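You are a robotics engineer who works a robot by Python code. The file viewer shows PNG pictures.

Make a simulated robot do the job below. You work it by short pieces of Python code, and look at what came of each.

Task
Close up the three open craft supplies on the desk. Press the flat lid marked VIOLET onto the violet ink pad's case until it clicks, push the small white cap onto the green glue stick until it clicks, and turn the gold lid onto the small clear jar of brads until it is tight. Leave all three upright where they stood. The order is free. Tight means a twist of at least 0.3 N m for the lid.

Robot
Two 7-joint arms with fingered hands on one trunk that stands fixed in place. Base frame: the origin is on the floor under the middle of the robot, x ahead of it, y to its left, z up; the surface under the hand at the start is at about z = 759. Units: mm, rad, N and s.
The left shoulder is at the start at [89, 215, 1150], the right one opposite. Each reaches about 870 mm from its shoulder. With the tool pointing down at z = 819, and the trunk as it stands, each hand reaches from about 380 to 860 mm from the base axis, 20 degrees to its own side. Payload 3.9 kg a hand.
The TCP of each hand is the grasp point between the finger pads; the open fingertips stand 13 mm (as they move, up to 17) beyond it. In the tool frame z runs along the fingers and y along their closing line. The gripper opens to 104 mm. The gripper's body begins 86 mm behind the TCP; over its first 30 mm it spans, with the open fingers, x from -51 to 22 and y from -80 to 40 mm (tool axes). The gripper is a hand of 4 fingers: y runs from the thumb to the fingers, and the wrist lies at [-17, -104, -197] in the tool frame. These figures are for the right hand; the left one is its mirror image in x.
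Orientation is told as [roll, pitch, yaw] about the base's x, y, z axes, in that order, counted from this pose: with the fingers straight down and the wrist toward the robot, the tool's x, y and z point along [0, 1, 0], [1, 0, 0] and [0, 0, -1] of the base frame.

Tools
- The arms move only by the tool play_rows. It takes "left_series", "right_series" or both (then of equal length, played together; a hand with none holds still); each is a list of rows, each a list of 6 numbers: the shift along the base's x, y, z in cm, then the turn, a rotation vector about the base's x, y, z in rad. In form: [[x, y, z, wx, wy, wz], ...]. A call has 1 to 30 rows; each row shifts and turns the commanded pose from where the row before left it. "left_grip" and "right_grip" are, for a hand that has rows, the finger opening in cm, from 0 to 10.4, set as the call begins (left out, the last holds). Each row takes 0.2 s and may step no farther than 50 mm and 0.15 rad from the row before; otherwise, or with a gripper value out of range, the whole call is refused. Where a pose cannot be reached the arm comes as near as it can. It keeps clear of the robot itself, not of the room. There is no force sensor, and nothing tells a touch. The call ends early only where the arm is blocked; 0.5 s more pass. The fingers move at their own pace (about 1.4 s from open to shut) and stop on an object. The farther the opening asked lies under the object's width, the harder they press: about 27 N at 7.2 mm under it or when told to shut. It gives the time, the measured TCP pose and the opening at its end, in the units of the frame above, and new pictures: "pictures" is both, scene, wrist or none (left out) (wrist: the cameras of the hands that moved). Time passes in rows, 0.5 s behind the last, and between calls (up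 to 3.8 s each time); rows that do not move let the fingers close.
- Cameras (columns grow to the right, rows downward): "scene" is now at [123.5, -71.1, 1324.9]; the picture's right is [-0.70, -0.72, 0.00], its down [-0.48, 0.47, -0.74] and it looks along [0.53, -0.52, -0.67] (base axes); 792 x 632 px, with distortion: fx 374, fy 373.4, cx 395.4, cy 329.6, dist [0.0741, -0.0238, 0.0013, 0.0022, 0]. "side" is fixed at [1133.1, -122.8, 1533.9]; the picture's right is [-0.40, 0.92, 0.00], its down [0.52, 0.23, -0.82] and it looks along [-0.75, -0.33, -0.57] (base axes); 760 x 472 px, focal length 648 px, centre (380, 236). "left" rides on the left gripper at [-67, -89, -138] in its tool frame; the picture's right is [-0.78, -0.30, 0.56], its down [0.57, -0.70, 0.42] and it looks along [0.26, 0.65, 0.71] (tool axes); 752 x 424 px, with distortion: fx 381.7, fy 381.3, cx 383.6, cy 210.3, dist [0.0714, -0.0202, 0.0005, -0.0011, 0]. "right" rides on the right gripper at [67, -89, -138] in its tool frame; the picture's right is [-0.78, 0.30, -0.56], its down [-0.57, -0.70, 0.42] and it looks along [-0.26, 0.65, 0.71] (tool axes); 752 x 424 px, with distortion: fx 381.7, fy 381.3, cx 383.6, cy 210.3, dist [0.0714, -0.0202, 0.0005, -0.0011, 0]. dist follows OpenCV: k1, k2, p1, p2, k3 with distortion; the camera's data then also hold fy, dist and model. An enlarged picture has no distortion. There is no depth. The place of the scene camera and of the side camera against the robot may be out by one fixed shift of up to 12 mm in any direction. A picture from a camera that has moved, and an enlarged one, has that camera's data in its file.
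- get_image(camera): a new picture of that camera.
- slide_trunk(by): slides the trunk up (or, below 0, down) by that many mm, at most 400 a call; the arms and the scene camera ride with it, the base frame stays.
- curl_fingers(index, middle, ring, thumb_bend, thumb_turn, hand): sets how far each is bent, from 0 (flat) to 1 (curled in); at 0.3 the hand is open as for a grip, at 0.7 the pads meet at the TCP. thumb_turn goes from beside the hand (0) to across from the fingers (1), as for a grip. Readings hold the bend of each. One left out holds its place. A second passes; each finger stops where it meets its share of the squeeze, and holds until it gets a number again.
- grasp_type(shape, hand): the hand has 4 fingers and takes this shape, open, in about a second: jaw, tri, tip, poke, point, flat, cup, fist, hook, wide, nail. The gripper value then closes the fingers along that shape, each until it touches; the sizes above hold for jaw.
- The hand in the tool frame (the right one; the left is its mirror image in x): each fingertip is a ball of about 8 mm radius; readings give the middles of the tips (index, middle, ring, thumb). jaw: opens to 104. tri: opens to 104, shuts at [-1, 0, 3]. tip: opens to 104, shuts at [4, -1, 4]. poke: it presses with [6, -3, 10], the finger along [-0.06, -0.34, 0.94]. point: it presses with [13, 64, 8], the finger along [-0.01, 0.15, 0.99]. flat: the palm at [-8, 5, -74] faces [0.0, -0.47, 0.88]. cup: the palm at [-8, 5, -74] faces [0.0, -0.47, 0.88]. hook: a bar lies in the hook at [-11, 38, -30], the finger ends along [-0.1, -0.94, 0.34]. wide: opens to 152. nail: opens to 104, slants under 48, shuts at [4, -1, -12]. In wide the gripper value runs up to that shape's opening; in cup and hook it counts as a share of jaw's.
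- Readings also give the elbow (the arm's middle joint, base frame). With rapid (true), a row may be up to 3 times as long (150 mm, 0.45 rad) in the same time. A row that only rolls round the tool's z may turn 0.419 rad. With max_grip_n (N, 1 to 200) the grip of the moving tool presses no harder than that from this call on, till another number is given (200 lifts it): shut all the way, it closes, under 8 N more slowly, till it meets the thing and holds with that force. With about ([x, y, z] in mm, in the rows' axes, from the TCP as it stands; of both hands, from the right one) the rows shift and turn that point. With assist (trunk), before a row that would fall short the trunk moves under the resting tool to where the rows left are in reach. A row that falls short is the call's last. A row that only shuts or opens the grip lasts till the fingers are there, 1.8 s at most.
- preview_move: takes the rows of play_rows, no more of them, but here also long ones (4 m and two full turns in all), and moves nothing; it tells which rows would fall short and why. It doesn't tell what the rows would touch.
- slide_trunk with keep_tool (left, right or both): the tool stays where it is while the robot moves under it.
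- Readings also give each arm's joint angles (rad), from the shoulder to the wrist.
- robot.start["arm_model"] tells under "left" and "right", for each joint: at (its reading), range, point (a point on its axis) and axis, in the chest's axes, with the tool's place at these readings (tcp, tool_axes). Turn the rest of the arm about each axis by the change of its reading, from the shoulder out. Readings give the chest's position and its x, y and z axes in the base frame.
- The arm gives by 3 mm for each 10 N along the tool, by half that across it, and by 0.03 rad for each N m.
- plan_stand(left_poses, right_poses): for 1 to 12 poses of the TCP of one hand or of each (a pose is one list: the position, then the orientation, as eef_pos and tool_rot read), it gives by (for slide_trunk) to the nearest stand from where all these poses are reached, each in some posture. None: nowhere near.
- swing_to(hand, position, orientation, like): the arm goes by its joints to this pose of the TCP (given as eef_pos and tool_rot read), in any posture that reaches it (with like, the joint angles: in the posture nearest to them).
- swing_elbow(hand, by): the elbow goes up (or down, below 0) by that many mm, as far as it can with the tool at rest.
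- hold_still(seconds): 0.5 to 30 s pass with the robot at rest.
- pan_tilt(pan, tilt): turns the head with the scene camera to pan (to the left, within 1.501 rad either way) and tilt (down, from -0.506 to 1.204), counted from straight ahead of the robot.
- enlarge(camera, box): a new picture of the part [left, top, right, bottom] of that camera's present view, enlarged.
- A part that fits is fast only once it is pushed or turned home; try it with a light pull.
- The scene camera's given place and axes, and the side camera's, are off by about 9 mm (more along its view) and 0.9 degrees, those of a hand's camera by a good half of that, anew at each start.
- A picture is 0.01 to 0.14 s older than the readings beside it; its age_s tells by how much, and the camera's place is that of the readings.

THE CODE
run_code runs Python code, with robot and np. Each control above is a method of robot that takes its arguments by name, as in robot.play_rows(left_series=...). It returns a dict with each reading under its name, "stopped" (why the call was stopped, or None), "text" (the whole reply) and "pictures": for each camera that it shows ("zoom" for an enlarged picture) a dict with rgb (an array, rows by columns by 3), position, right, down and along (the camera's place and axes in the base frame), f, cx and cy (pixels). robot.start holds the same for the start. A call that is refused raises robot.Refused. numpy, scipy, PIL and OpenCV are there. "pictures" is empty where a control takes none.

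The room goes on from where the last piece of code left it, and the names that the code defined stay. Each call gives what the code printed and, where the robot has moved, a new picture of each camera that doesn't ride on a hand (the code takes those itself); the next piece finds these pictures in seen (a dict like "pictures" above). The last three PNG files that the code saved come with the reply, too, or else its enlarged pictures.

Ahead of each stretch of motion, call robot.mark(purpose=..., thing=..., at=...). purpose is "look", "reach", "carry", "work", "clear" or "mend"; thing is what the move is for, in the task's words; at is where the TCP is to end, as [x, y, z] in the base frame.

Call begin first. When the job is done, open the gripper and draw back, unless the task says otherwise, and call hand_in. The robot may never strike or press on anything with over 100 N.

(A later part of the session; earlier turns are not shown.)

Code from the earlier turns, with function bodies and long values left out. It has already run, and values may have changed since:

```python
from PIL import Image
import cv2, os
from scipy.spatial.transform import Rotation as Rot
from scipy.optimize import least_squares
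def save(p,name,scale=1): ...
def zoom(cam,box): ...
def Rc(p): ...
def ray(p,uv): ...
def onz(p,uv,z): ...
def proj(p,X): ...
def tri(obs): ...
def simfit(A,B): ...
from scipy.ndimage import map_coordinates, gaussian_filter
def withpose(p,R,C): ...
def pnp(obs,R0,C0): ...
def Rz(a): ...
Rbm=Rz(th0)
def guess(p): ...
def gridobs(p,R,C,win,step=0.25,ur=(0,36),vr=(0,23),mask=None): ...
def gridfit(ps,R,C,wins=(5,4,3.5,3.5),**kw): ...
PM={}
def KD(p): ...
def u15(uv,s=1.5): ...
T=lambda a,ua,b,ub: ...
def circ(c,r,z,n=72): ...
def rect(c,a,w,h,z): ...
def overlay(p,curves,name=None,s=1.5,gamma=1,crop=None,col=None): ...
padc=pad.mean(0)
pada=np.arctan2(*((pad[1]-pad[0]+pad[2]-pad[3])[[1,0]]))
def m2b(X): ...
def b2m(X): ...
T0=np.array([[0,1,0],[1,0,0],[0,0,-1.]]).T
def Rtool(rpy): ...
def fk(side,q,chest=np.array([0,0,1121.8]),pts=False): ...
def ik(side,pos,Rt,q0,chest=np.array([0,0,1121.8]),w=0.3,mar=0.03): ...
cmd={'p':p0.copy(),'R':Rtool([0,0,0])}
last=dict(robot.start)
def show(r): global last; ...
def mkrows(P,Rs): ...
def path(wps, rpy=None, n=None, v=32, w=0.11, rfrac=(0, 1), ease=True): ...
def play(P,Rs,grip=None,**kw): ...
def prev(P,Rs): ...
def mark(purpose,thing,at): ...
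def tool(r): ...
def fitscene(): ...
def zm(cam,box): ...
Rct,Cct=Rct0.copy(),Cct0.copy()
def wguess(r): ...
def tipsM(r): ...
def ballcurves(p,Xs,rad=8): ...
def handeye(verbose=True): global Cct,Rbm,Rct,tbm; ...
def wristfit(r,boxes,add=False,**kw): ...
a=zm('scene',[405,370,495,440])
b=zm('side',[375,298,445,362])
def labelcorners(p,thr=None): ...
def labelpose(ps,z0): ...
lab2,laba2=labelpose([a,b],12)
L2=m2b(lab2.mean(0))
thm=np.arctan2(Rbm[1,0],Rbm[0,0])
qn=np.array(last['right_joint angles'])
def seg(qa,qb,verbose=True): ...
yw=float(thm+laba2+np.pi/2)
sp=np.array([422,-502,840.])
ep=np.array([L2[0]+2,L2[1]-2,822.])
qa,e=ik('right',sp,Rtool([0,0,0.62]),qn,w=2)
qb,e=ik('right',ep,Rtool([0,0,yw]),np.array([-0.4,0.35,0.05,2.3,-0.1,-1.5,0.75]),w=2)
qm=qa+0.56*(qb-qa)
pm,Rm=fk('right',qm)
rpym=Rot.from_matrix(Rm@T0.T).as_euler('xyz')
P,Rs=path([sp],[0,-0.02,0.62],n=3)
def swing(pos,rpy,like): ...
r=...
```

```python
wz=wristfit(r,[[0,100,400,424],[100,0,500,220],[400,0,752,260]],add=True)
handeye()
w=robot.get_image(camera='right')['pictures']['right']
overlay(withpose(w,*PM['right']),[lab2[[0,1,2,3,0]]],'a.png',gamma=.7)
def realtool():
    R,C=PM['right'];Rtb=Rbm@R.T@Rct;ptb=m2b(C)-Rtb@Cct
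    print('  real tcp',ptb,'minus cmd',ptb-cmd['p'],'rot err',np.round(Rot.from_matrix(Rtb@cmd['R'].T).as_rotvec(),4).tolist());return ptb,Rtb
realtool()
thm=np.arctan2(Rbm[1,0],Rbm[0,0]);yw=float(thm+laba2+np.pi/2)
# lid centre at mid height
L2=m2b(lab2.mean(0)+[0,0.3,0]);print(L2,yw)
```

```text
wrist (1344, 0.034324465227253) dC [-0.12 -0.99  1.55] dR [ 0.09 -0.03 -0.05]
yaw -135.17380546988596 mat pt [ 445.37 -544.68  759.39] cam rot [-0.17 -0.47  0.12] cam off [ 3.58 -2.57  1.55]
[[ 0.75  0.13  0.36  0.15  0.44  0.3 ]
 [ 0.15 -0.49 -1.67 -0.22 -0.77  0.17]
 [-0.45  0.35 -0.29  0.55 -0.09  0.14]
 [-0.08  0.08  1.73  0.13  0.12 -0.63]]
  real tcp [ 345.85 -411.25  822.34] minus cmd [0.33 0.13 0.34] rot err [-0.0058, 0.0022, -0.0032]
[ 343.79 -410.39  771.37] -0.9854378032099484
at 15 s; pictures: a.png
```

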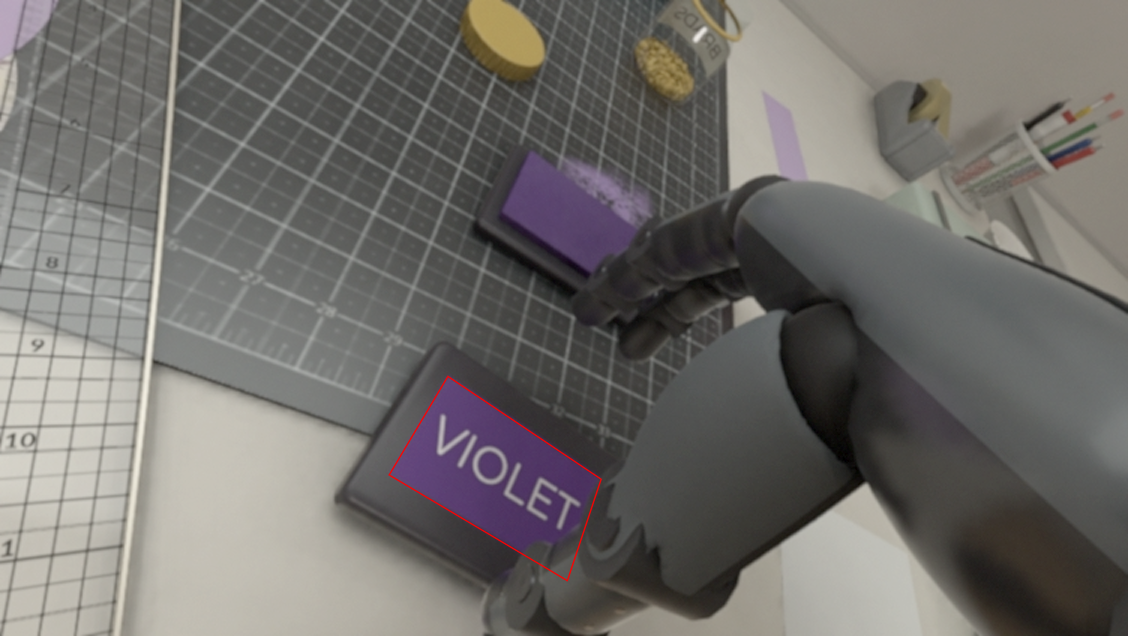

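```python
tg=np.array([L2[0]-0.3,L2[1]-0.1,769.3])
mark('mend','flat lid marked VIOLET',tg)
P,Rs=path([tg],[0.003,-0.05,yw+0.003],n=6,rfrac=(0,.6));prev(P,Rs)
r=play(P,Rs,grip=76,pictures='wrist')
wz=wristfit(r,[[0,100,400,424],[100,0,500,220],[400,0,752,260]]);pt,Rt=realtool()
def tipsR(r):
    R,C=PM['right'];Rtm=R.T@Rct;return C-Rtm@Cct+np.array(r['right_fingertips'])@Rtm.T
print(tipsR(r))
b=zm('side',[360,280,460,360]);overlay(b,ballcurves(b,tipsR(r)),'b.png',s=2,gamma=.6)
w=withpose(zoom('right',[230,150,480,424]),*PM['right']);overlay(w,ballcurves(w,tipsR(r))+[lab2[[0,1,2,3,0]]],'a.png',s=2,gamma=.6)
```

```text
every row is in reach
t 16.8 stopped None pos [343.1, -412.2, 771.9] rot [0.007, -0.046, -0.979] gap 76.2
  cmd [ 343.49 -410.49  769.3 ] [0.003, -0.05, -0.9824] tips [[11.4, 45.3, 4.3], [-11.3, 46.4, 3.1], [-30.6, -7.2, -53.0], [0.3, -47.5, 3.1]] bend [0.41, 0.41, 0.95, 0.41, 0.99]
  q [-0.541, 0.232, -0.007, 2.384, -0.328, -1.454, 0.974] elbow [-63.1, -283.5, 867.7] chest [0.1, 0.0, 1122.7]
wrist (983, 0.032361958098576164) dC [-1.37 -0.14  1.06] dR [ 0.18 -0.23 -0.01]
  real tcp [ 343.13 -411.35  773.18] minus cmd [-0.36 -0.86  3.88] rot err [0.0038, 0.0018, -0.0001]
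[[788.89  32.56  11.64]
 [811.37  29.21  12.81]
 [819.69 -29.6   66.33]
 [781.89 -60.6    8.57]]
at 17 s; pictures: scene, side, b.png, a.png
```

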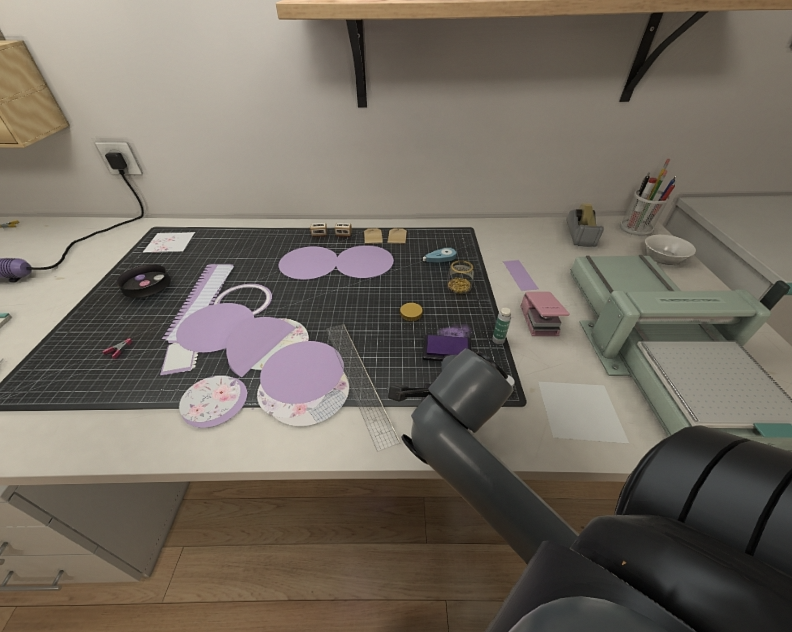

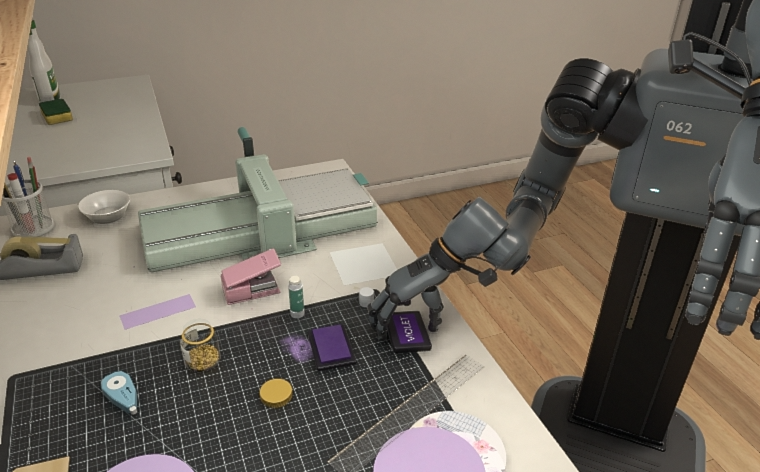

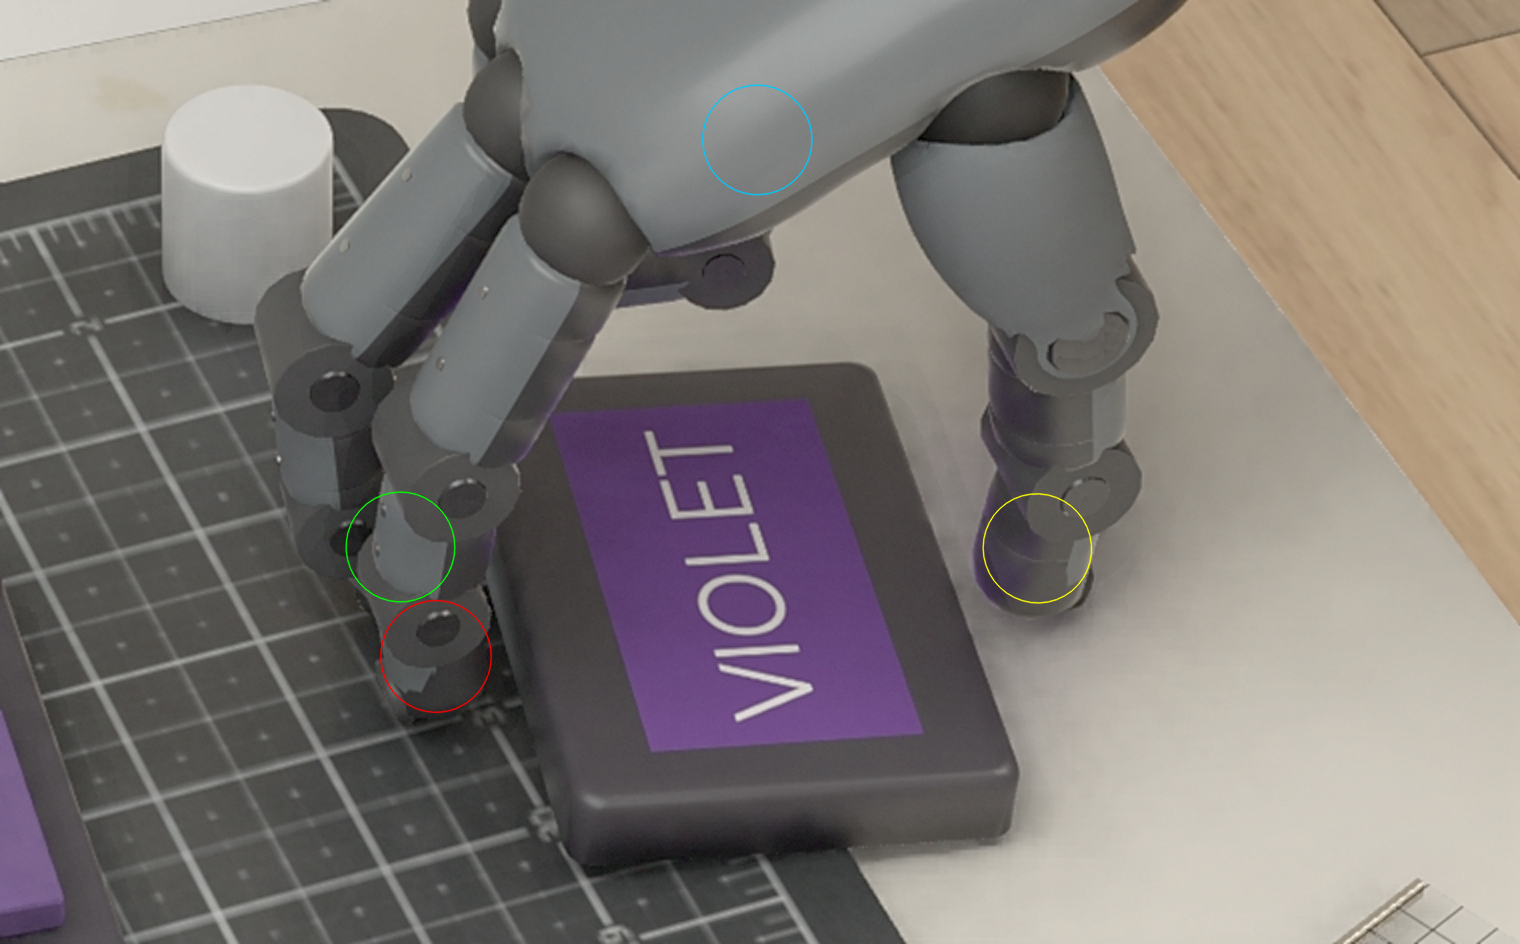

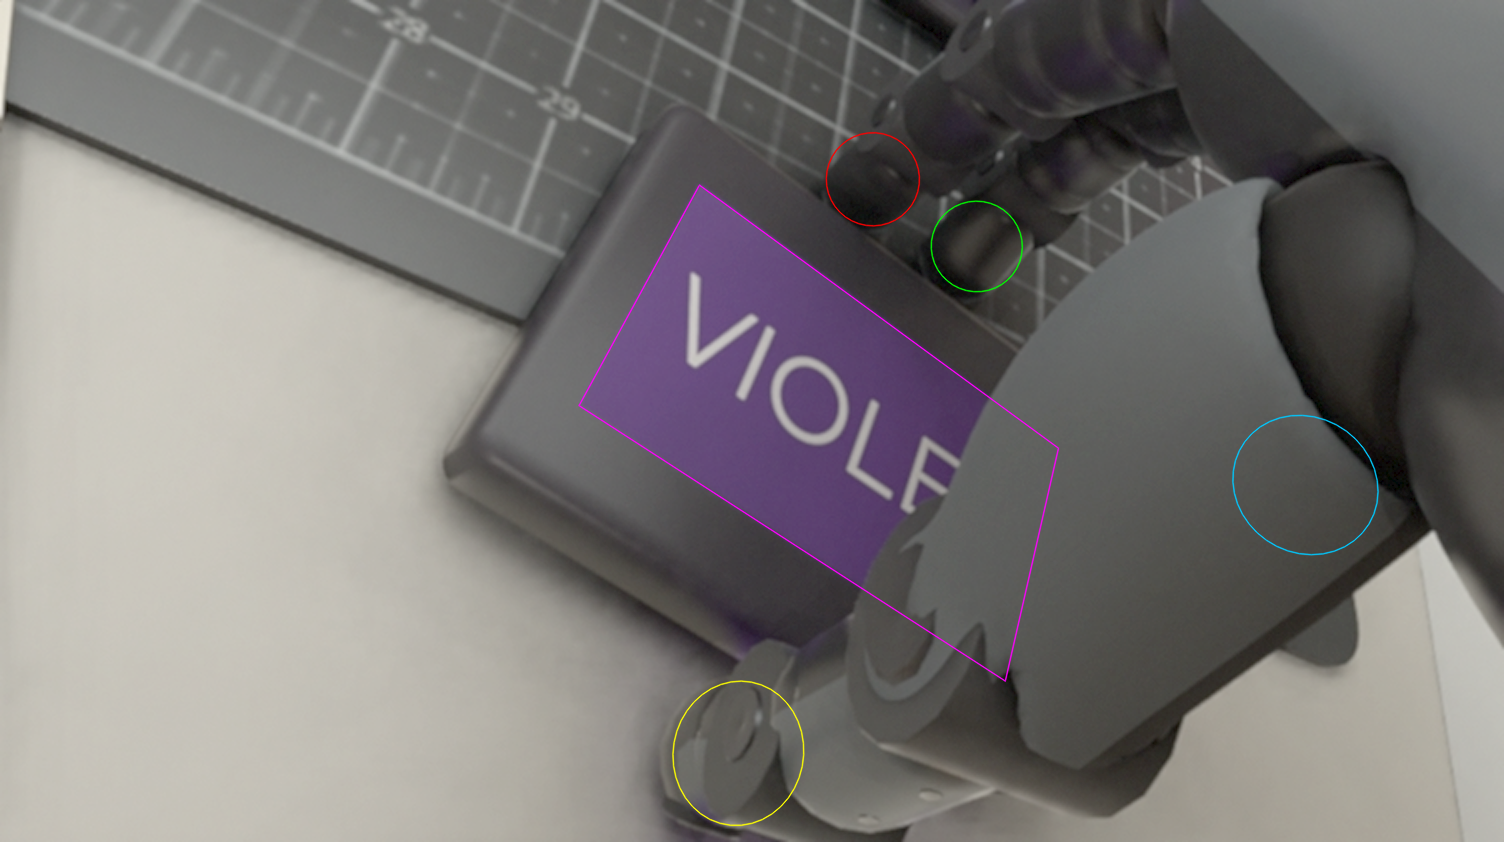

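```python
tg=cmd['p']+[0.2,0.5,2.8]
r=play([tg,tg,tg,tg],[cmd['R']]*4,grip=50,max_grip_n=9)
r=play([tg],[cmd['R']],pictures='wrist')
w0=r['pictures']['right']
b=zm('side',[360,280,460,360]);save(b,'a.png',1.5)
if 58<r['right_finger_gap']<69:
    mark('carry','flat lid marked VIOLET',m2b([padc[0],padc[1],23]))
    P=[tg+[0,0,z] for z in(3,9,17,25)]
    r=play(P,[cmd['R']]*4,pictures='wrist')
    b=zm('side',[360,270,460,350]);save(b,'b.png',1.5)
    Image.fromarray(np.vstack([w0['rgb'],r['pictures']['right']['rgb']])).save('c.png')
```

```text
t 18.1 stopped None pos [343.9, -411.1, 773.5] rot [0.005, -0.046, -0.979] gap 61.1
  cmd [ 343.69 -409.99  772.1 ] [0.003, -0.05, -0.9824] tips [[10.6, 38.2, 3.9], [-11.1, 37.5, 3.9], [-30.1, -6.9, -60.0], [-0.3, -39.8, 3.5]] bend [0.47, 0.47, 0.99, 0.46, 1.0]
  q [-0.539, 0.232, -0.01, 2.386, -0.33, -1.457, 0.974] elbow [-61.3, -280.7, 863.4] chest [0.5, 0.0, 1122.5]
t 18.4 stopped None pos [343.8, -411.1, 773.5] rot [0.005, -0.046, -0.979] gap 60.9
  cmd [ 343.69 -409.99  772.1 ] [0.003, -0.05, -0.9824] tips [[10.6, 38.2, 3.9], [-11.1, 37.5, 3.9], [-30.4, -6.5, -61.9], [-0.3, -39.8, 3.5]] bend [0.47, 0.47, 1.0, 0.46, 1.0]
  q [-0.539, 0.232, -0.01, 2.386, -0.332, -1.457, 0.974] elbow [-61.3, -280.7, 863.4] chest [0.5, 0.0, 1122.5]
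t 19.7 stopped None pos [344.2, -410.5, 796.3] rot [0.002, -0.047, -0.98] gap 60.1
  cmd [ 343.69 -409.99  797.1 ] [0.003, -0.05, -0.9824] tips [[10.6, 38.2, 3.9], [-11.1, 37.5, 3.9], [-30.1, -5.2, -64.0], [-1.4, -39.6, 2.4]] bend [0.47, 0.47, 1.0, 0.47, 1.0]
  q [-0.51, 0.239, 0.009, 2.44, -0.314, -1.534, 0.941] elbow [-54.1, -282.8, 864.9] chest [0.3, -0.9, 1121.5]
at 20 s; pictures: scene, side, a.png, b.png, c.png
```

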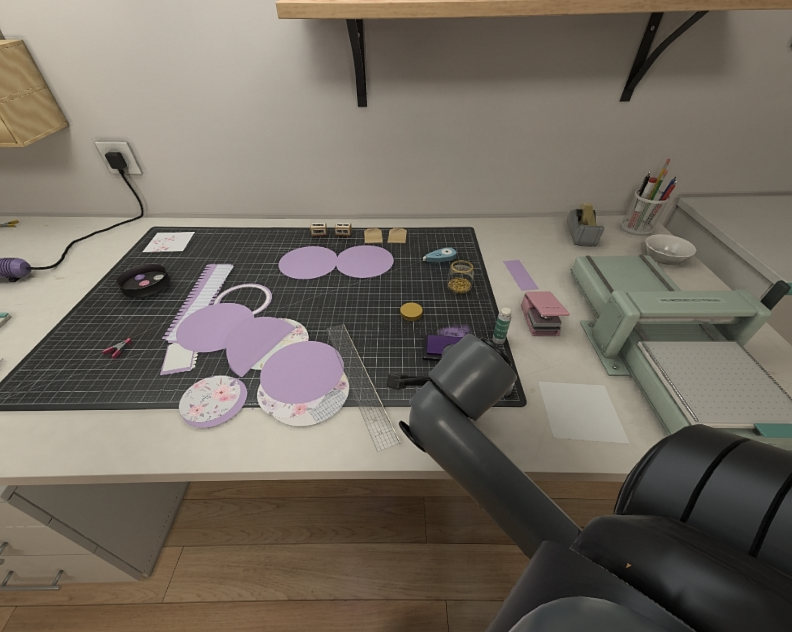

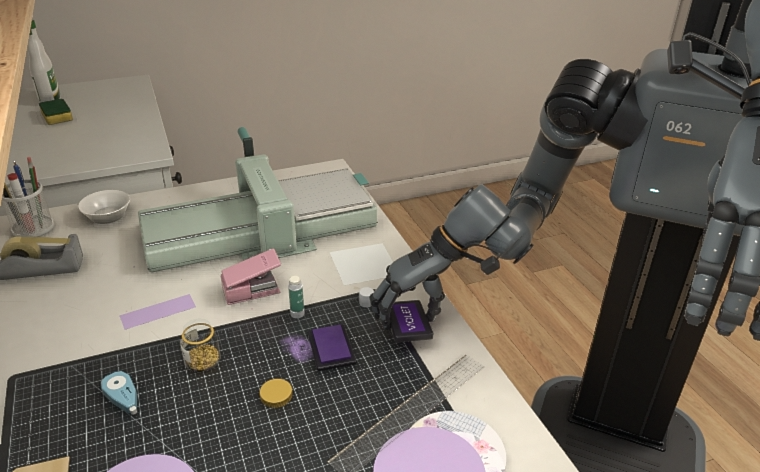

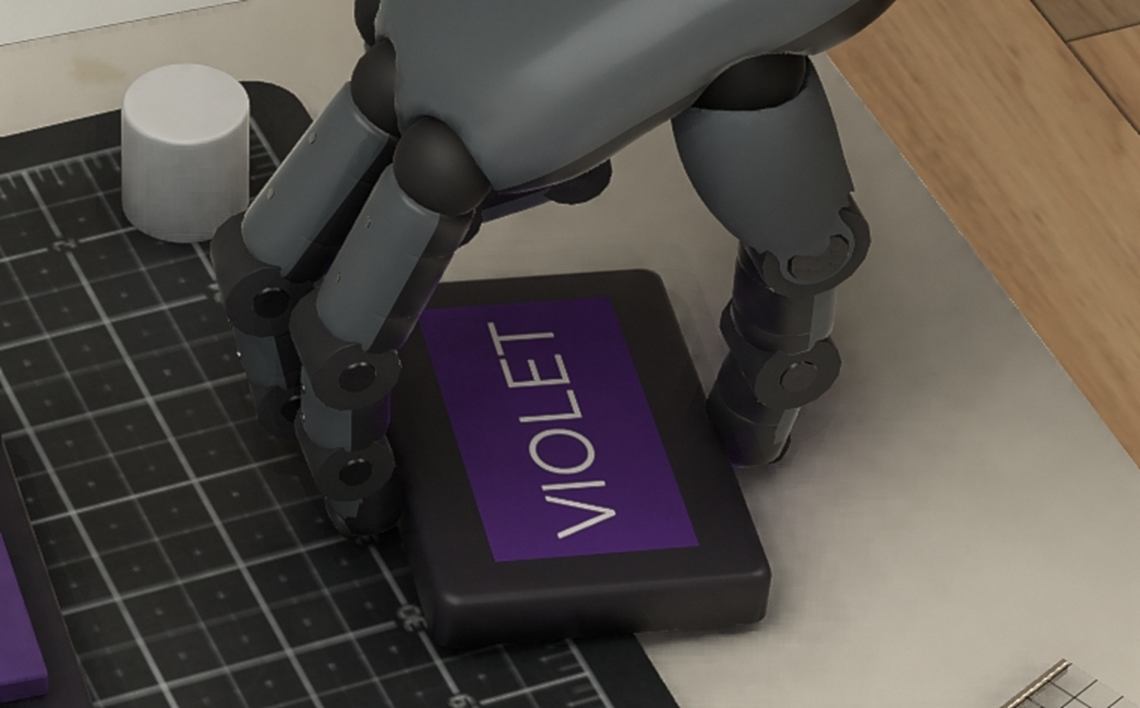

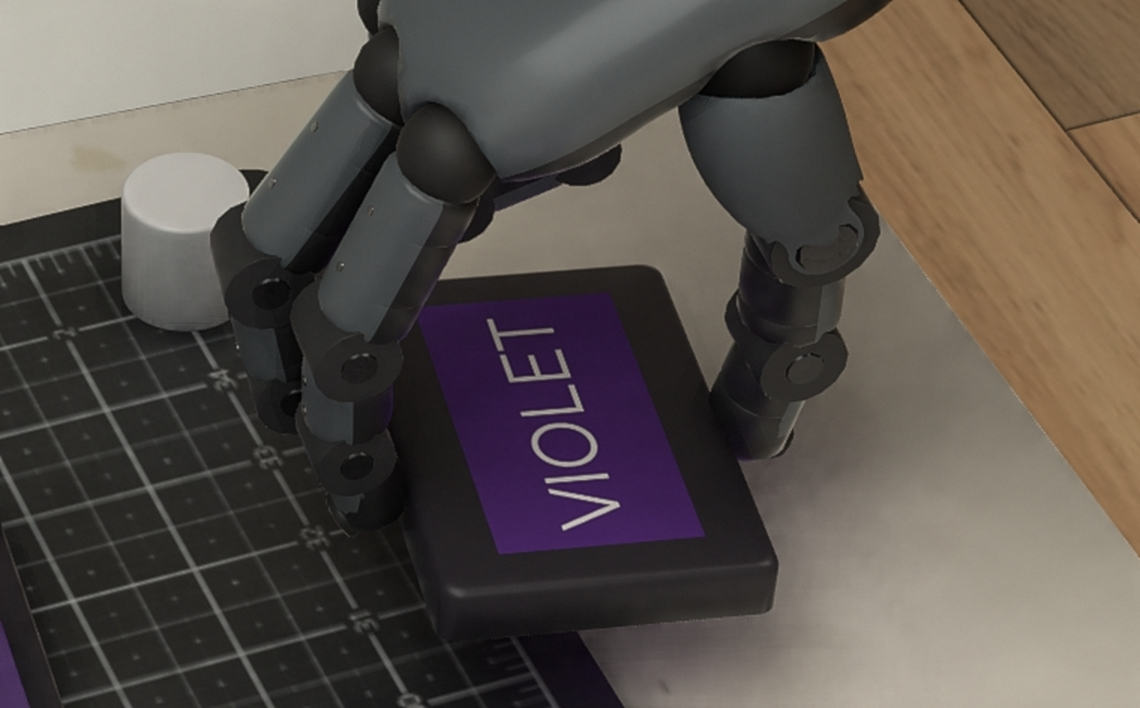

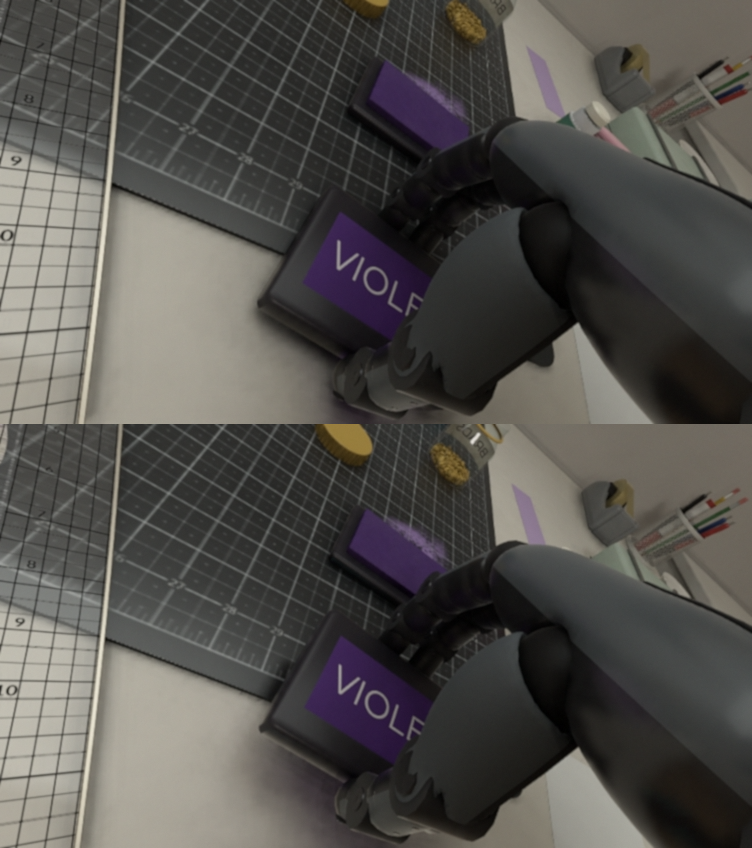

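```python
def edgefit(ps,model,x0,chan,wins=(12,6,3,2),minc=8,scale=None,prior=None,fs=0.4,check=None):
    # model(x)->(points, inward/outward offset points); edge = fall of chan going outward
    x=np.array(x0,float);ch=[gaussian_filter(chan(p['rgb'].astype(float)),0.8) for p in ps]
    for win in wins:
        ob=[]
        for j,(p,c) in enumerate(zip(ps,ch)):
            Pm,Po=model(x,j);a=proj(p,Pm);t=proj(p,Po)-a
            # Po = point further along the curve; outward is to its side given by sign
            t/=np.linalg.norm(t,axis=1)[:,None];n=np.c_[-t[:,1],t[:,0]]
            ts=np.arange(-win-3,win+3.01,0.25);S=a[:,None]+n[:,None]*ts[None,:,None]
            v=map_coordinates(c,[S[...,1].ravel(),S[...,0].ravel()],order=1,mode='nearest').reshape(len(a),-1)
            g=(v[:,:-16]-v[:,16:])[:,4:-4];tt=ts[12:-12]
            g1=(v[:,:-4]-v[:,4:])[:,10:-10]
            k=g1.argmax(1);H,W=c.shape
            ok=(g[np.arange(len(a)),k]>minc)&(k>0)&(k<len(tt)-1)&(a[:,0]>4)&(a[:,0]<W-4)&(a[:,1]>4)&(a[:,1]<H-4)
            ob.append((ok,a+n*tt[k][:,None],n))
        def f(x):
            res=[((proj(p,model(x,j)[0])-m)*n).sum(1)[ok] for j,(p,(ok,m,n)) in enumerate(zip(ps,ob))]
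            return np.concatenate(res+([prior(x)] if prior else []))
        s=least_squares(f,x,loss='cauchy',f_scale=max(fs,win/6),x_scale=scale if scale is not None else 'jac');x=s.x
    return x,[int(o[0].sum()) for o in ob],float(np.median(np.abs(s.fun)))
def rectmodel(w,h):
    c=np.array([[-1,-1],[1,-1],[1,1],[-1,1],[-1,-1]])*[w/2,h/2];A=[];B=[]
    for i in range(4):
        for t in np.linspace(.05,.95,30): A.append(c[i]+t*(c[i+1]-c[i]));B.append(c[i]+(t-.01)*(c[i+1]-c[i]))
    A=np.c_[A,np.zeros(len(A))];B=np.c_[B,np.zeros(len(B))]
    def m(x,j=0):
        R=Rot.from_euler('xyz',x[3:6]).as_matrix();return A@R.T+x[:3],B@R.T+x[:3]
    return m
purple=lambda im: im[...,2]-im[...,1]
labm=rectmodel(75,40)
def lidpose(ps,x0,wins=(12,6,3,2)):
    # make the sign of the normal point outward
    a,b_=[proj(ps[0],q) for q in labm(np.array(x0))];t=b_-a;n=np.c_[-t[:,1],t[:,0]]
    mm=labm if (n*(a-a.mean(0))).sum()>0 else (lambda x,j=0:(labm(x)[0],2*labm(x)[0]-labm(x)[1]))
    x,n,e=edgefit(ps,mm,x0,purple,wins=wins,scale=[1,1,1,.01,.01,.01]);print('lid',x[:3],'deg',np.degrees(x[3:]),n,e);return x
wz=wristfit(r,[[0,100,400,424],[100,0,500,220],[400,0,752,260]],add=True);pt,Rt=realtool()
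w=withpose(zoom('right',[250,170,470,380]),*PM['right'])
xl=lidpose([b,w],np.r_[790.2,-14.7,35,0.067,0.013,laba2])
Image.fromarray(np.vstack([overlay(b,[labm(xl)[0]])[200:650,:1100],overlay(w,[labm(xl)[0]])[:,:1100]])).save('a.png')
```

```text
wrist (1173, 0.03267915183997236) dC [-0.06 -0.18  1.22] dR [ 0.05 -0.06 -0.08]
  real tcp [ 343.91 -410.35  797.56] minus cmd [ 0.22 -0.36  0.46] rot err [0.0017, 0.0023, 0.0004]
lid [790.28 -15.31  36.7 ] deg [  3.24   1.42 -10.2 ] [120, 74] 0.24396065020844757
at 20 s; pictures: a.png
```

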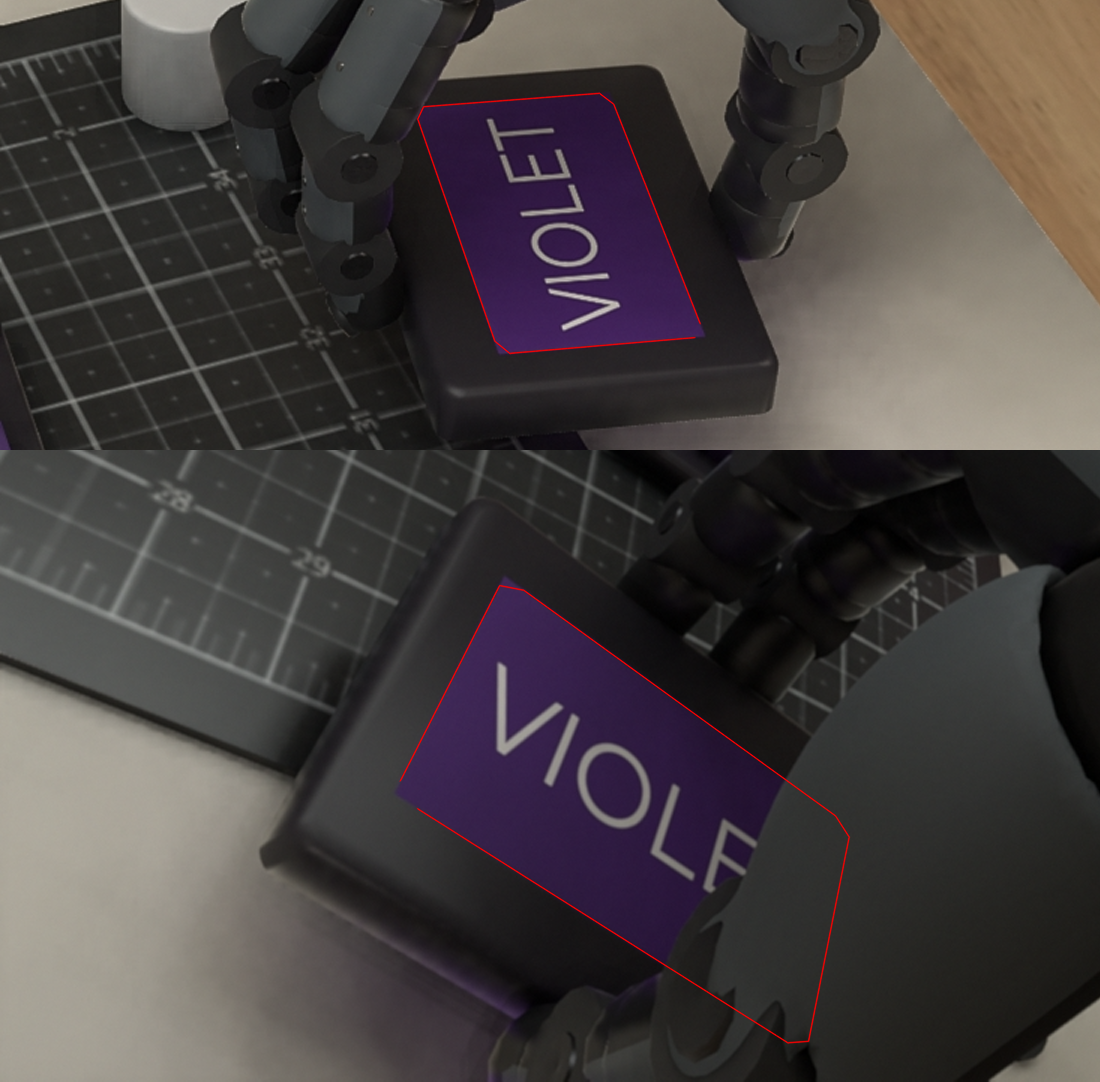

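```python
def retarget(cur_p,cur_R,des_p,des_R):
    dR=Rbm@des_R@cur_R.T@Rbm.T
    return m2b(des_p)+dR@(cmd['p']-m2b(cur_p)),dR@cmd['R']
tg,Rg=retarget(xl[:3],Rot.from_euler('xyz',xl[3:]).as_matrix(),[padc[0],padc[1],29.5],Rz(pada))
print(tg,Rot.from_matrix(Rg@T0.T).as_euler('xyz'))
mark('carry','flat lid marked VIOLET',tg-[0,0,8])
P,Rs=path([cmd['p']*.7+tg*.3+[0,0,8],tg+[0,0,12],tg],Rg,n=9,rfrac=(0,.8));prev(P,Rs)
r=play(P,Rs,pictures='wrist')
wz=wristfit(r,[[0,100,400,424],[100,0,500,220],[400,0,752,260]],add=True);pt,Rt=realtool()
w=withpose(zoom('right',[230,170,470,400]),*PM['right']);b=zm('side',[285,305,385,385])
xl=lidpose([b,w],np.r_[padc[0],padc[1],29.5,0,0,pada]);print('want',padc,np.degrees(pada))
overlay(b,[labm(xl)[0]],'a.png',gamma=.6);overlay(w,[labm(xl)[0]],'b.png',gamma=.6)
```

```text
[ 431.98 -513.79  789.89] [-0.02  0.01 -0.91]
every row is in reach
t 22.0 stopped None pos [433.1, -514.5, 789.0] rot [-0.021, 0.005, -0.915] gap 60.7
  cmd [ 431.98 -513.79  789.89] [-0.0226, 0.0062, -0.9142] tips [[10.6, 38.2, 3.9], [-11.1, 37.5, 3.9], [-30.0, -3.7, -64.0], [-0.1, -40.5, 3.5]] bend [0.47, 0.47, 1.0, 0.46, 1.0]
  q [-0.166, 0.428, 0.253, 2.039, 0.007, -1.504, 0.768] elbow [47.8, -349.7, 863.4] chest [0.3, -0.9, 1121.7]
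wrist (1146, 0.031330845001327434) dC [-0.71  0.12  0.45] dR [ 0.14 -0.22 -0.03]
  real tcp [ 433.01 -514.39  789.73] minus cmd [ 1.03 -0.6  -0.16] rot err [-0.0023, 0.0001, -0.0041]
lid [800.06 121.13  28.7 ] deg [ 0.58 -0.29 -7.25] [120, 73] 0.24192545129662366
want [800.88 120.51  14.31] -6.368974343149832
at 22 s; pictures: scene, side, a.png, b.png
```

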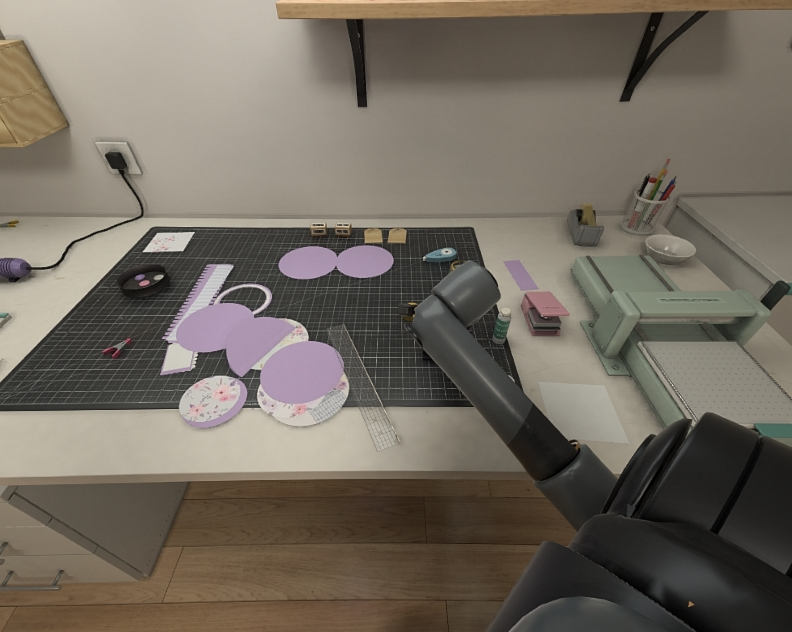

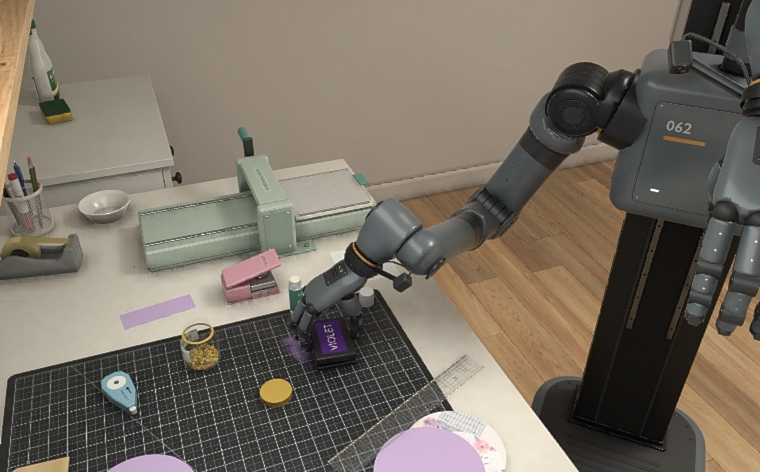

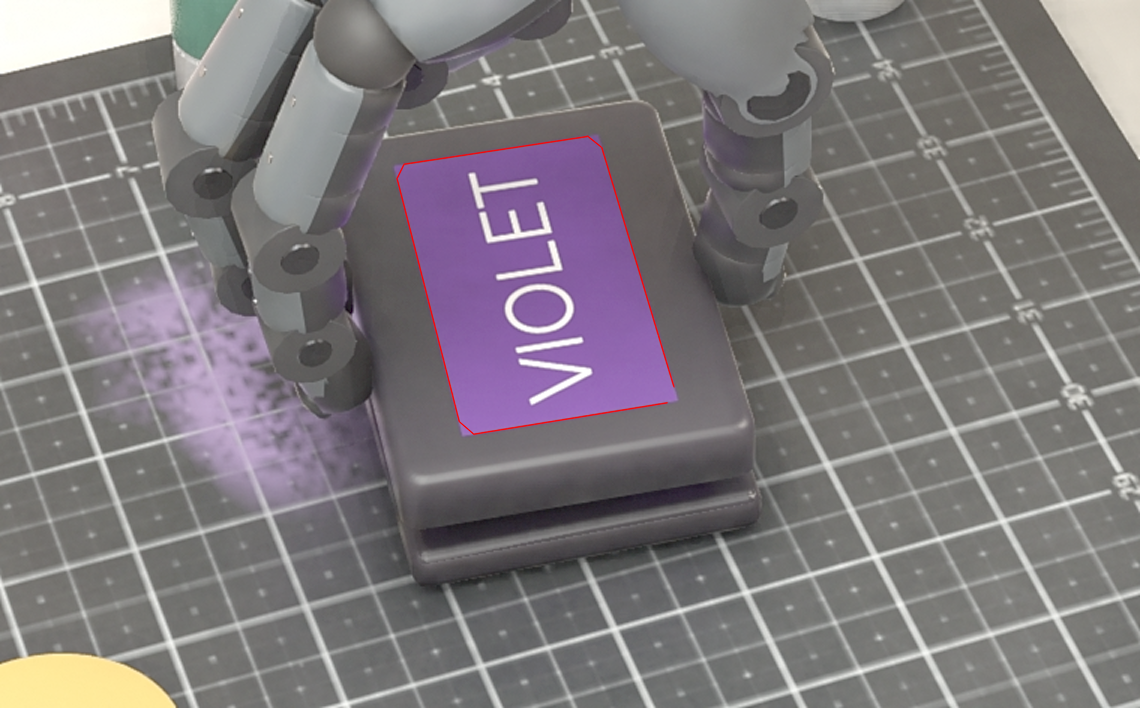

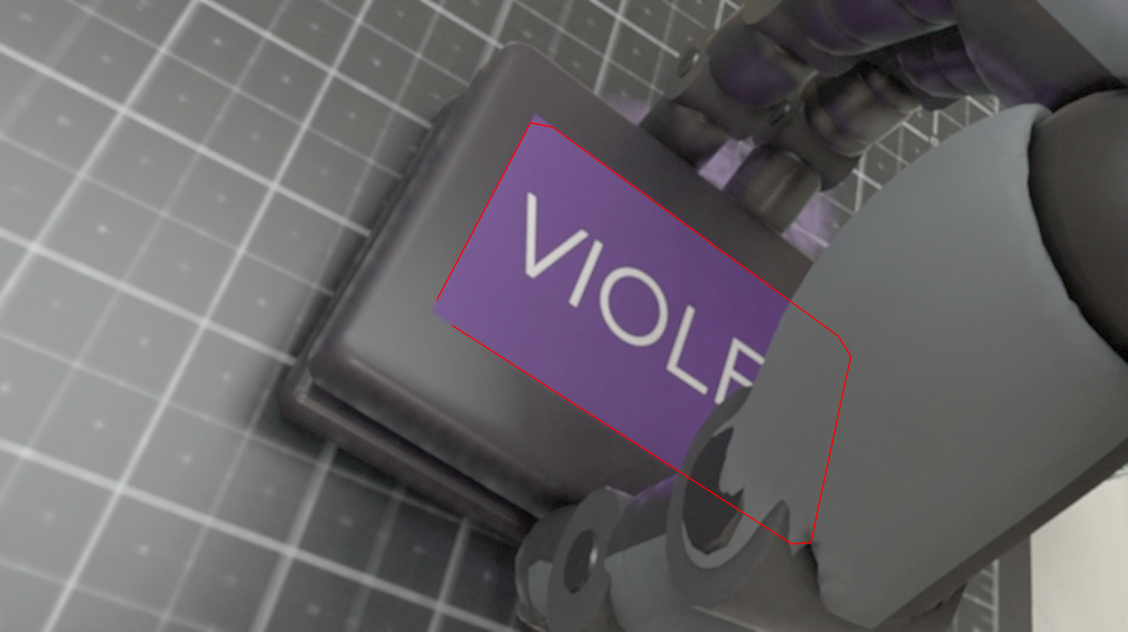

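```python
tg,Rg=retarget(xl[:3],Rot.from_euler('xyz',xl[3:]).as_matrix(),[padc[0],padc[1],20.0],Rz(pada))
P=[tg+[0,0,z] for z in(7.5,4.5,2,0)]
r=play(P,[Rg]*4,pictures='wrist')
def lidlook():
    global xl,b,w
    wz=wristfit(r,[[0,100,400,424],[100,0,500,220],[400,0,752,260]]);pt,Rt=realtool()
    w=withpose(zoom('right',[230,170,470,400]),*PM['right']);b=zm('side',[285,305,385,385])
    xl=lidpose([b,w],np.r_[padc[0],padc[1],21,0,0,pada]);print('want',padc,np.degrees(pada))
    overlay(b,[labm(xl)[0]],'a.png',gamma=.6);overlay(w,[labm(xl)[0]],'b.png',gamma=.6)
lidlook()
```

```text
t 23.0 stopped None pos [431.0, -514.9, 781.6] rot [-0.016, 0.014, -0.899] gap 60.2
  cmd [ 430.97 -513.95  781.19] [-0.0175, 0.0163, -0.8988] tips [[10.6, 38.2, 3.9], [-11.1, 37.5, 3.9], [-30.0, -3.7, -64.0], [-0.7, -40.4, 2.3]] bend [0.47, 0.47, 1.0, 0.47, 1.0]
  q [-0.178, 0.421, 0.258, 2.033, 0.024, -1.482, 0.752] elbow [44.9, -349.1, 861.5] chest [0.3, -1.0, 1121.7]
wrist (1077, 0.03195642905517369) dC [-1.14 -0.34  0.63] dR [ 0.07 -0.07 -0.06]
  real tcp [ 431.29 -513.9   782.26] minus cmd [0.32 0.05 1.07] rot err [-0.0012, -0.0022, -0.0022]
lid [801.08 119.61  21.41] deg [-0.05 -0.08 -6.01] [120, 74] 0.24229285468060124
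want [800.88 120.51  14.31] -6.368974343149832
at 23 s; pictures: scene, side, a.png, b.png
```

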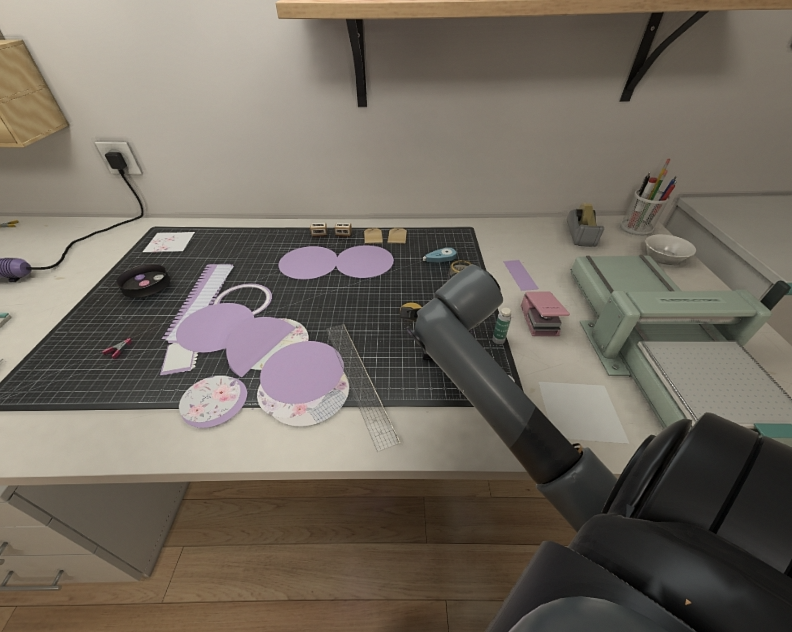

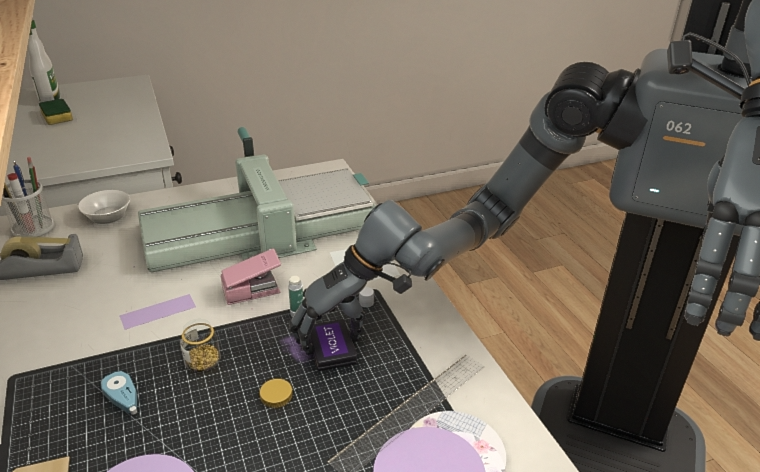

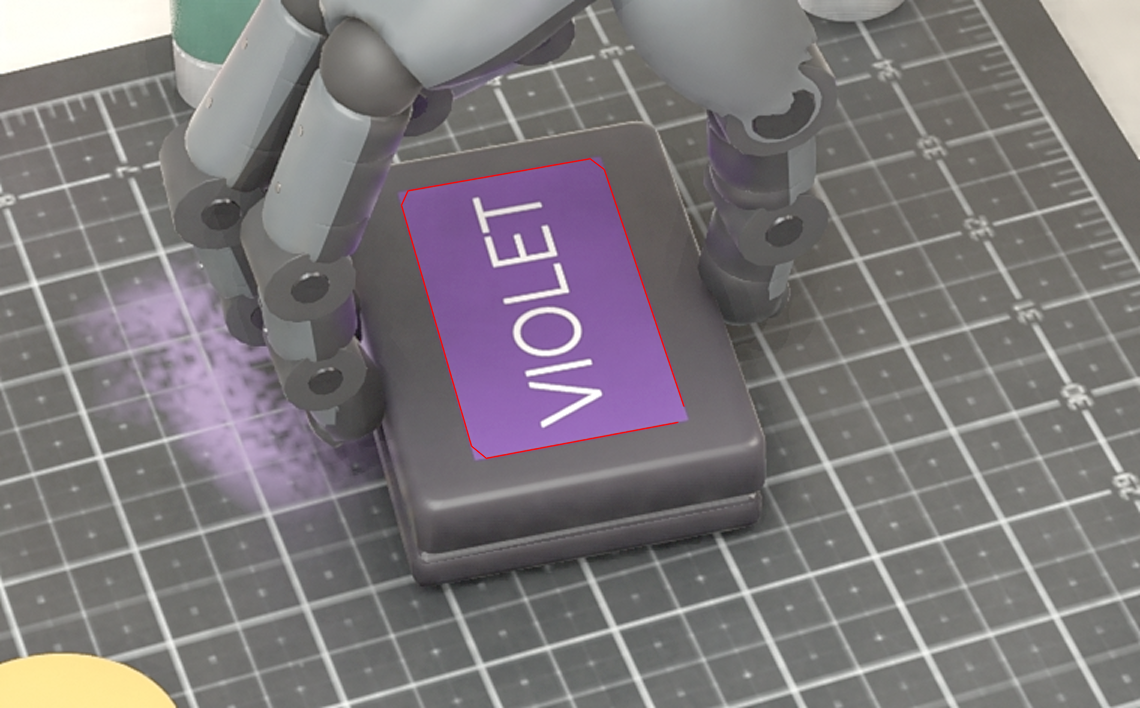

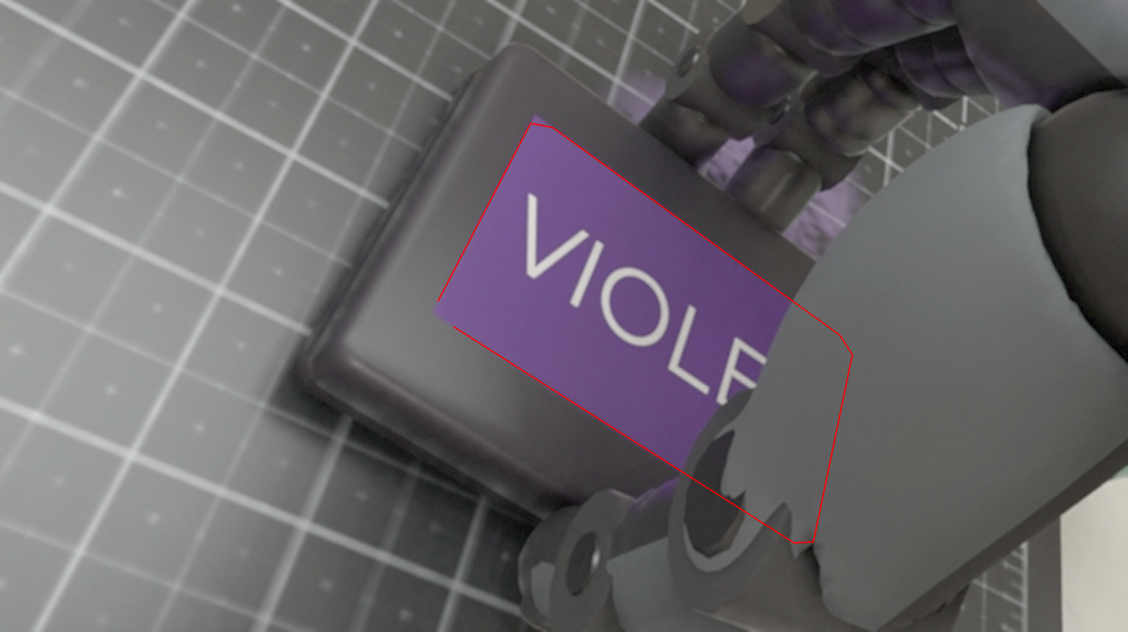

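```python
pc=m2b([padc[0],padc[1]-0.5,0])
yp=-0.9
top=np.array([pc[0]-0.5,pc[1]+1.0,801.5])
mark('work','flat lid marked VIOLET',[top[0],top[1],787])
p=cmd['p'].copy()
P=[p+[0,0,.8],p+[0,0,1.5],p+[0,0,7],top-[0,0,5],top]
Rs=[cmd['R']]*3+[Rtool([0,0,yp])]*2
r=play(P,Rs,grip=70)
b=zm('side',[285,305,385,385]);b_before=b
r=play([top],[cmd['R']],grip=0,max_grip_n=27,pictures='wrist')
lidlook()
print(tipsR(r))
```

```text
t 25.1 stopped None pos [429.7, -512.0, 800.4] rot [0.001, -0.001, -0.899] gap 68.5
  cmd [ 430.49 -512.31  801.5 ] [0.0, 0.0, -0.9] tips [[10.9, 42.8, 3.7], [-11.4, 43.0, 4.0], [-30.0, -7.5, -55.4], [0.3, -43.7, 2.9]] bend [0.43, 0.43, 0.95, 0.44, 0.99]
  q [-0.176, 0.422, 0.279, 2.08, 0.038, -1.513, 0.745] elbow [43.1, -349.9, 861.3] chest [0.5, -1.0, 1121.7]
t 28.2 stopped None pos [429.7, -511.9, 800.6] rot [0.001, -0.001, -0.899] gap 0.0
  cmd [ 430.49 -512.31  801.5 ] [0.0, 0.0, -0.9] tips [[6.8, 4.9, 3.4], [-11.4, 4.5, 4.6], [-30.0, -7.5, -55.4], [-0.4, -8.2, 3.1]] bend [0.7, 0.71, 0.95, 0.7, 1.0]
  q [-0.176, 0.424, 0.279, 2.08, 0.038, -1.513, 0.745] elbow [43.1, -349.9, 861.3] chest [0.4, -0.9, 1121.7]
wrist (1389, 0.03256555200040675) dC [0.06 1.   0.46] dR [ 0.14 -0.04  0.03]
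  real tcp [ 429.91 -512.62  801.02] minus cmd [-0.58 -0.31 -0.48] rot err [0.0001, 0.0008, -0.0003]
lid [801.27 119.68  21.27] deg [ 0.14 -0.15 -5.88] [81, 82] 0.23653933435526675
want [800.88 120.51  14.31] -6.368974343149832
[[794.96 124.39  38.24]
 [813.   121.96  37.04]
 [830.13 108.01  97.06]
 [800.65 110.57  38.55]]
at 28 s; pictures: scene, side, a.png, b.png
```

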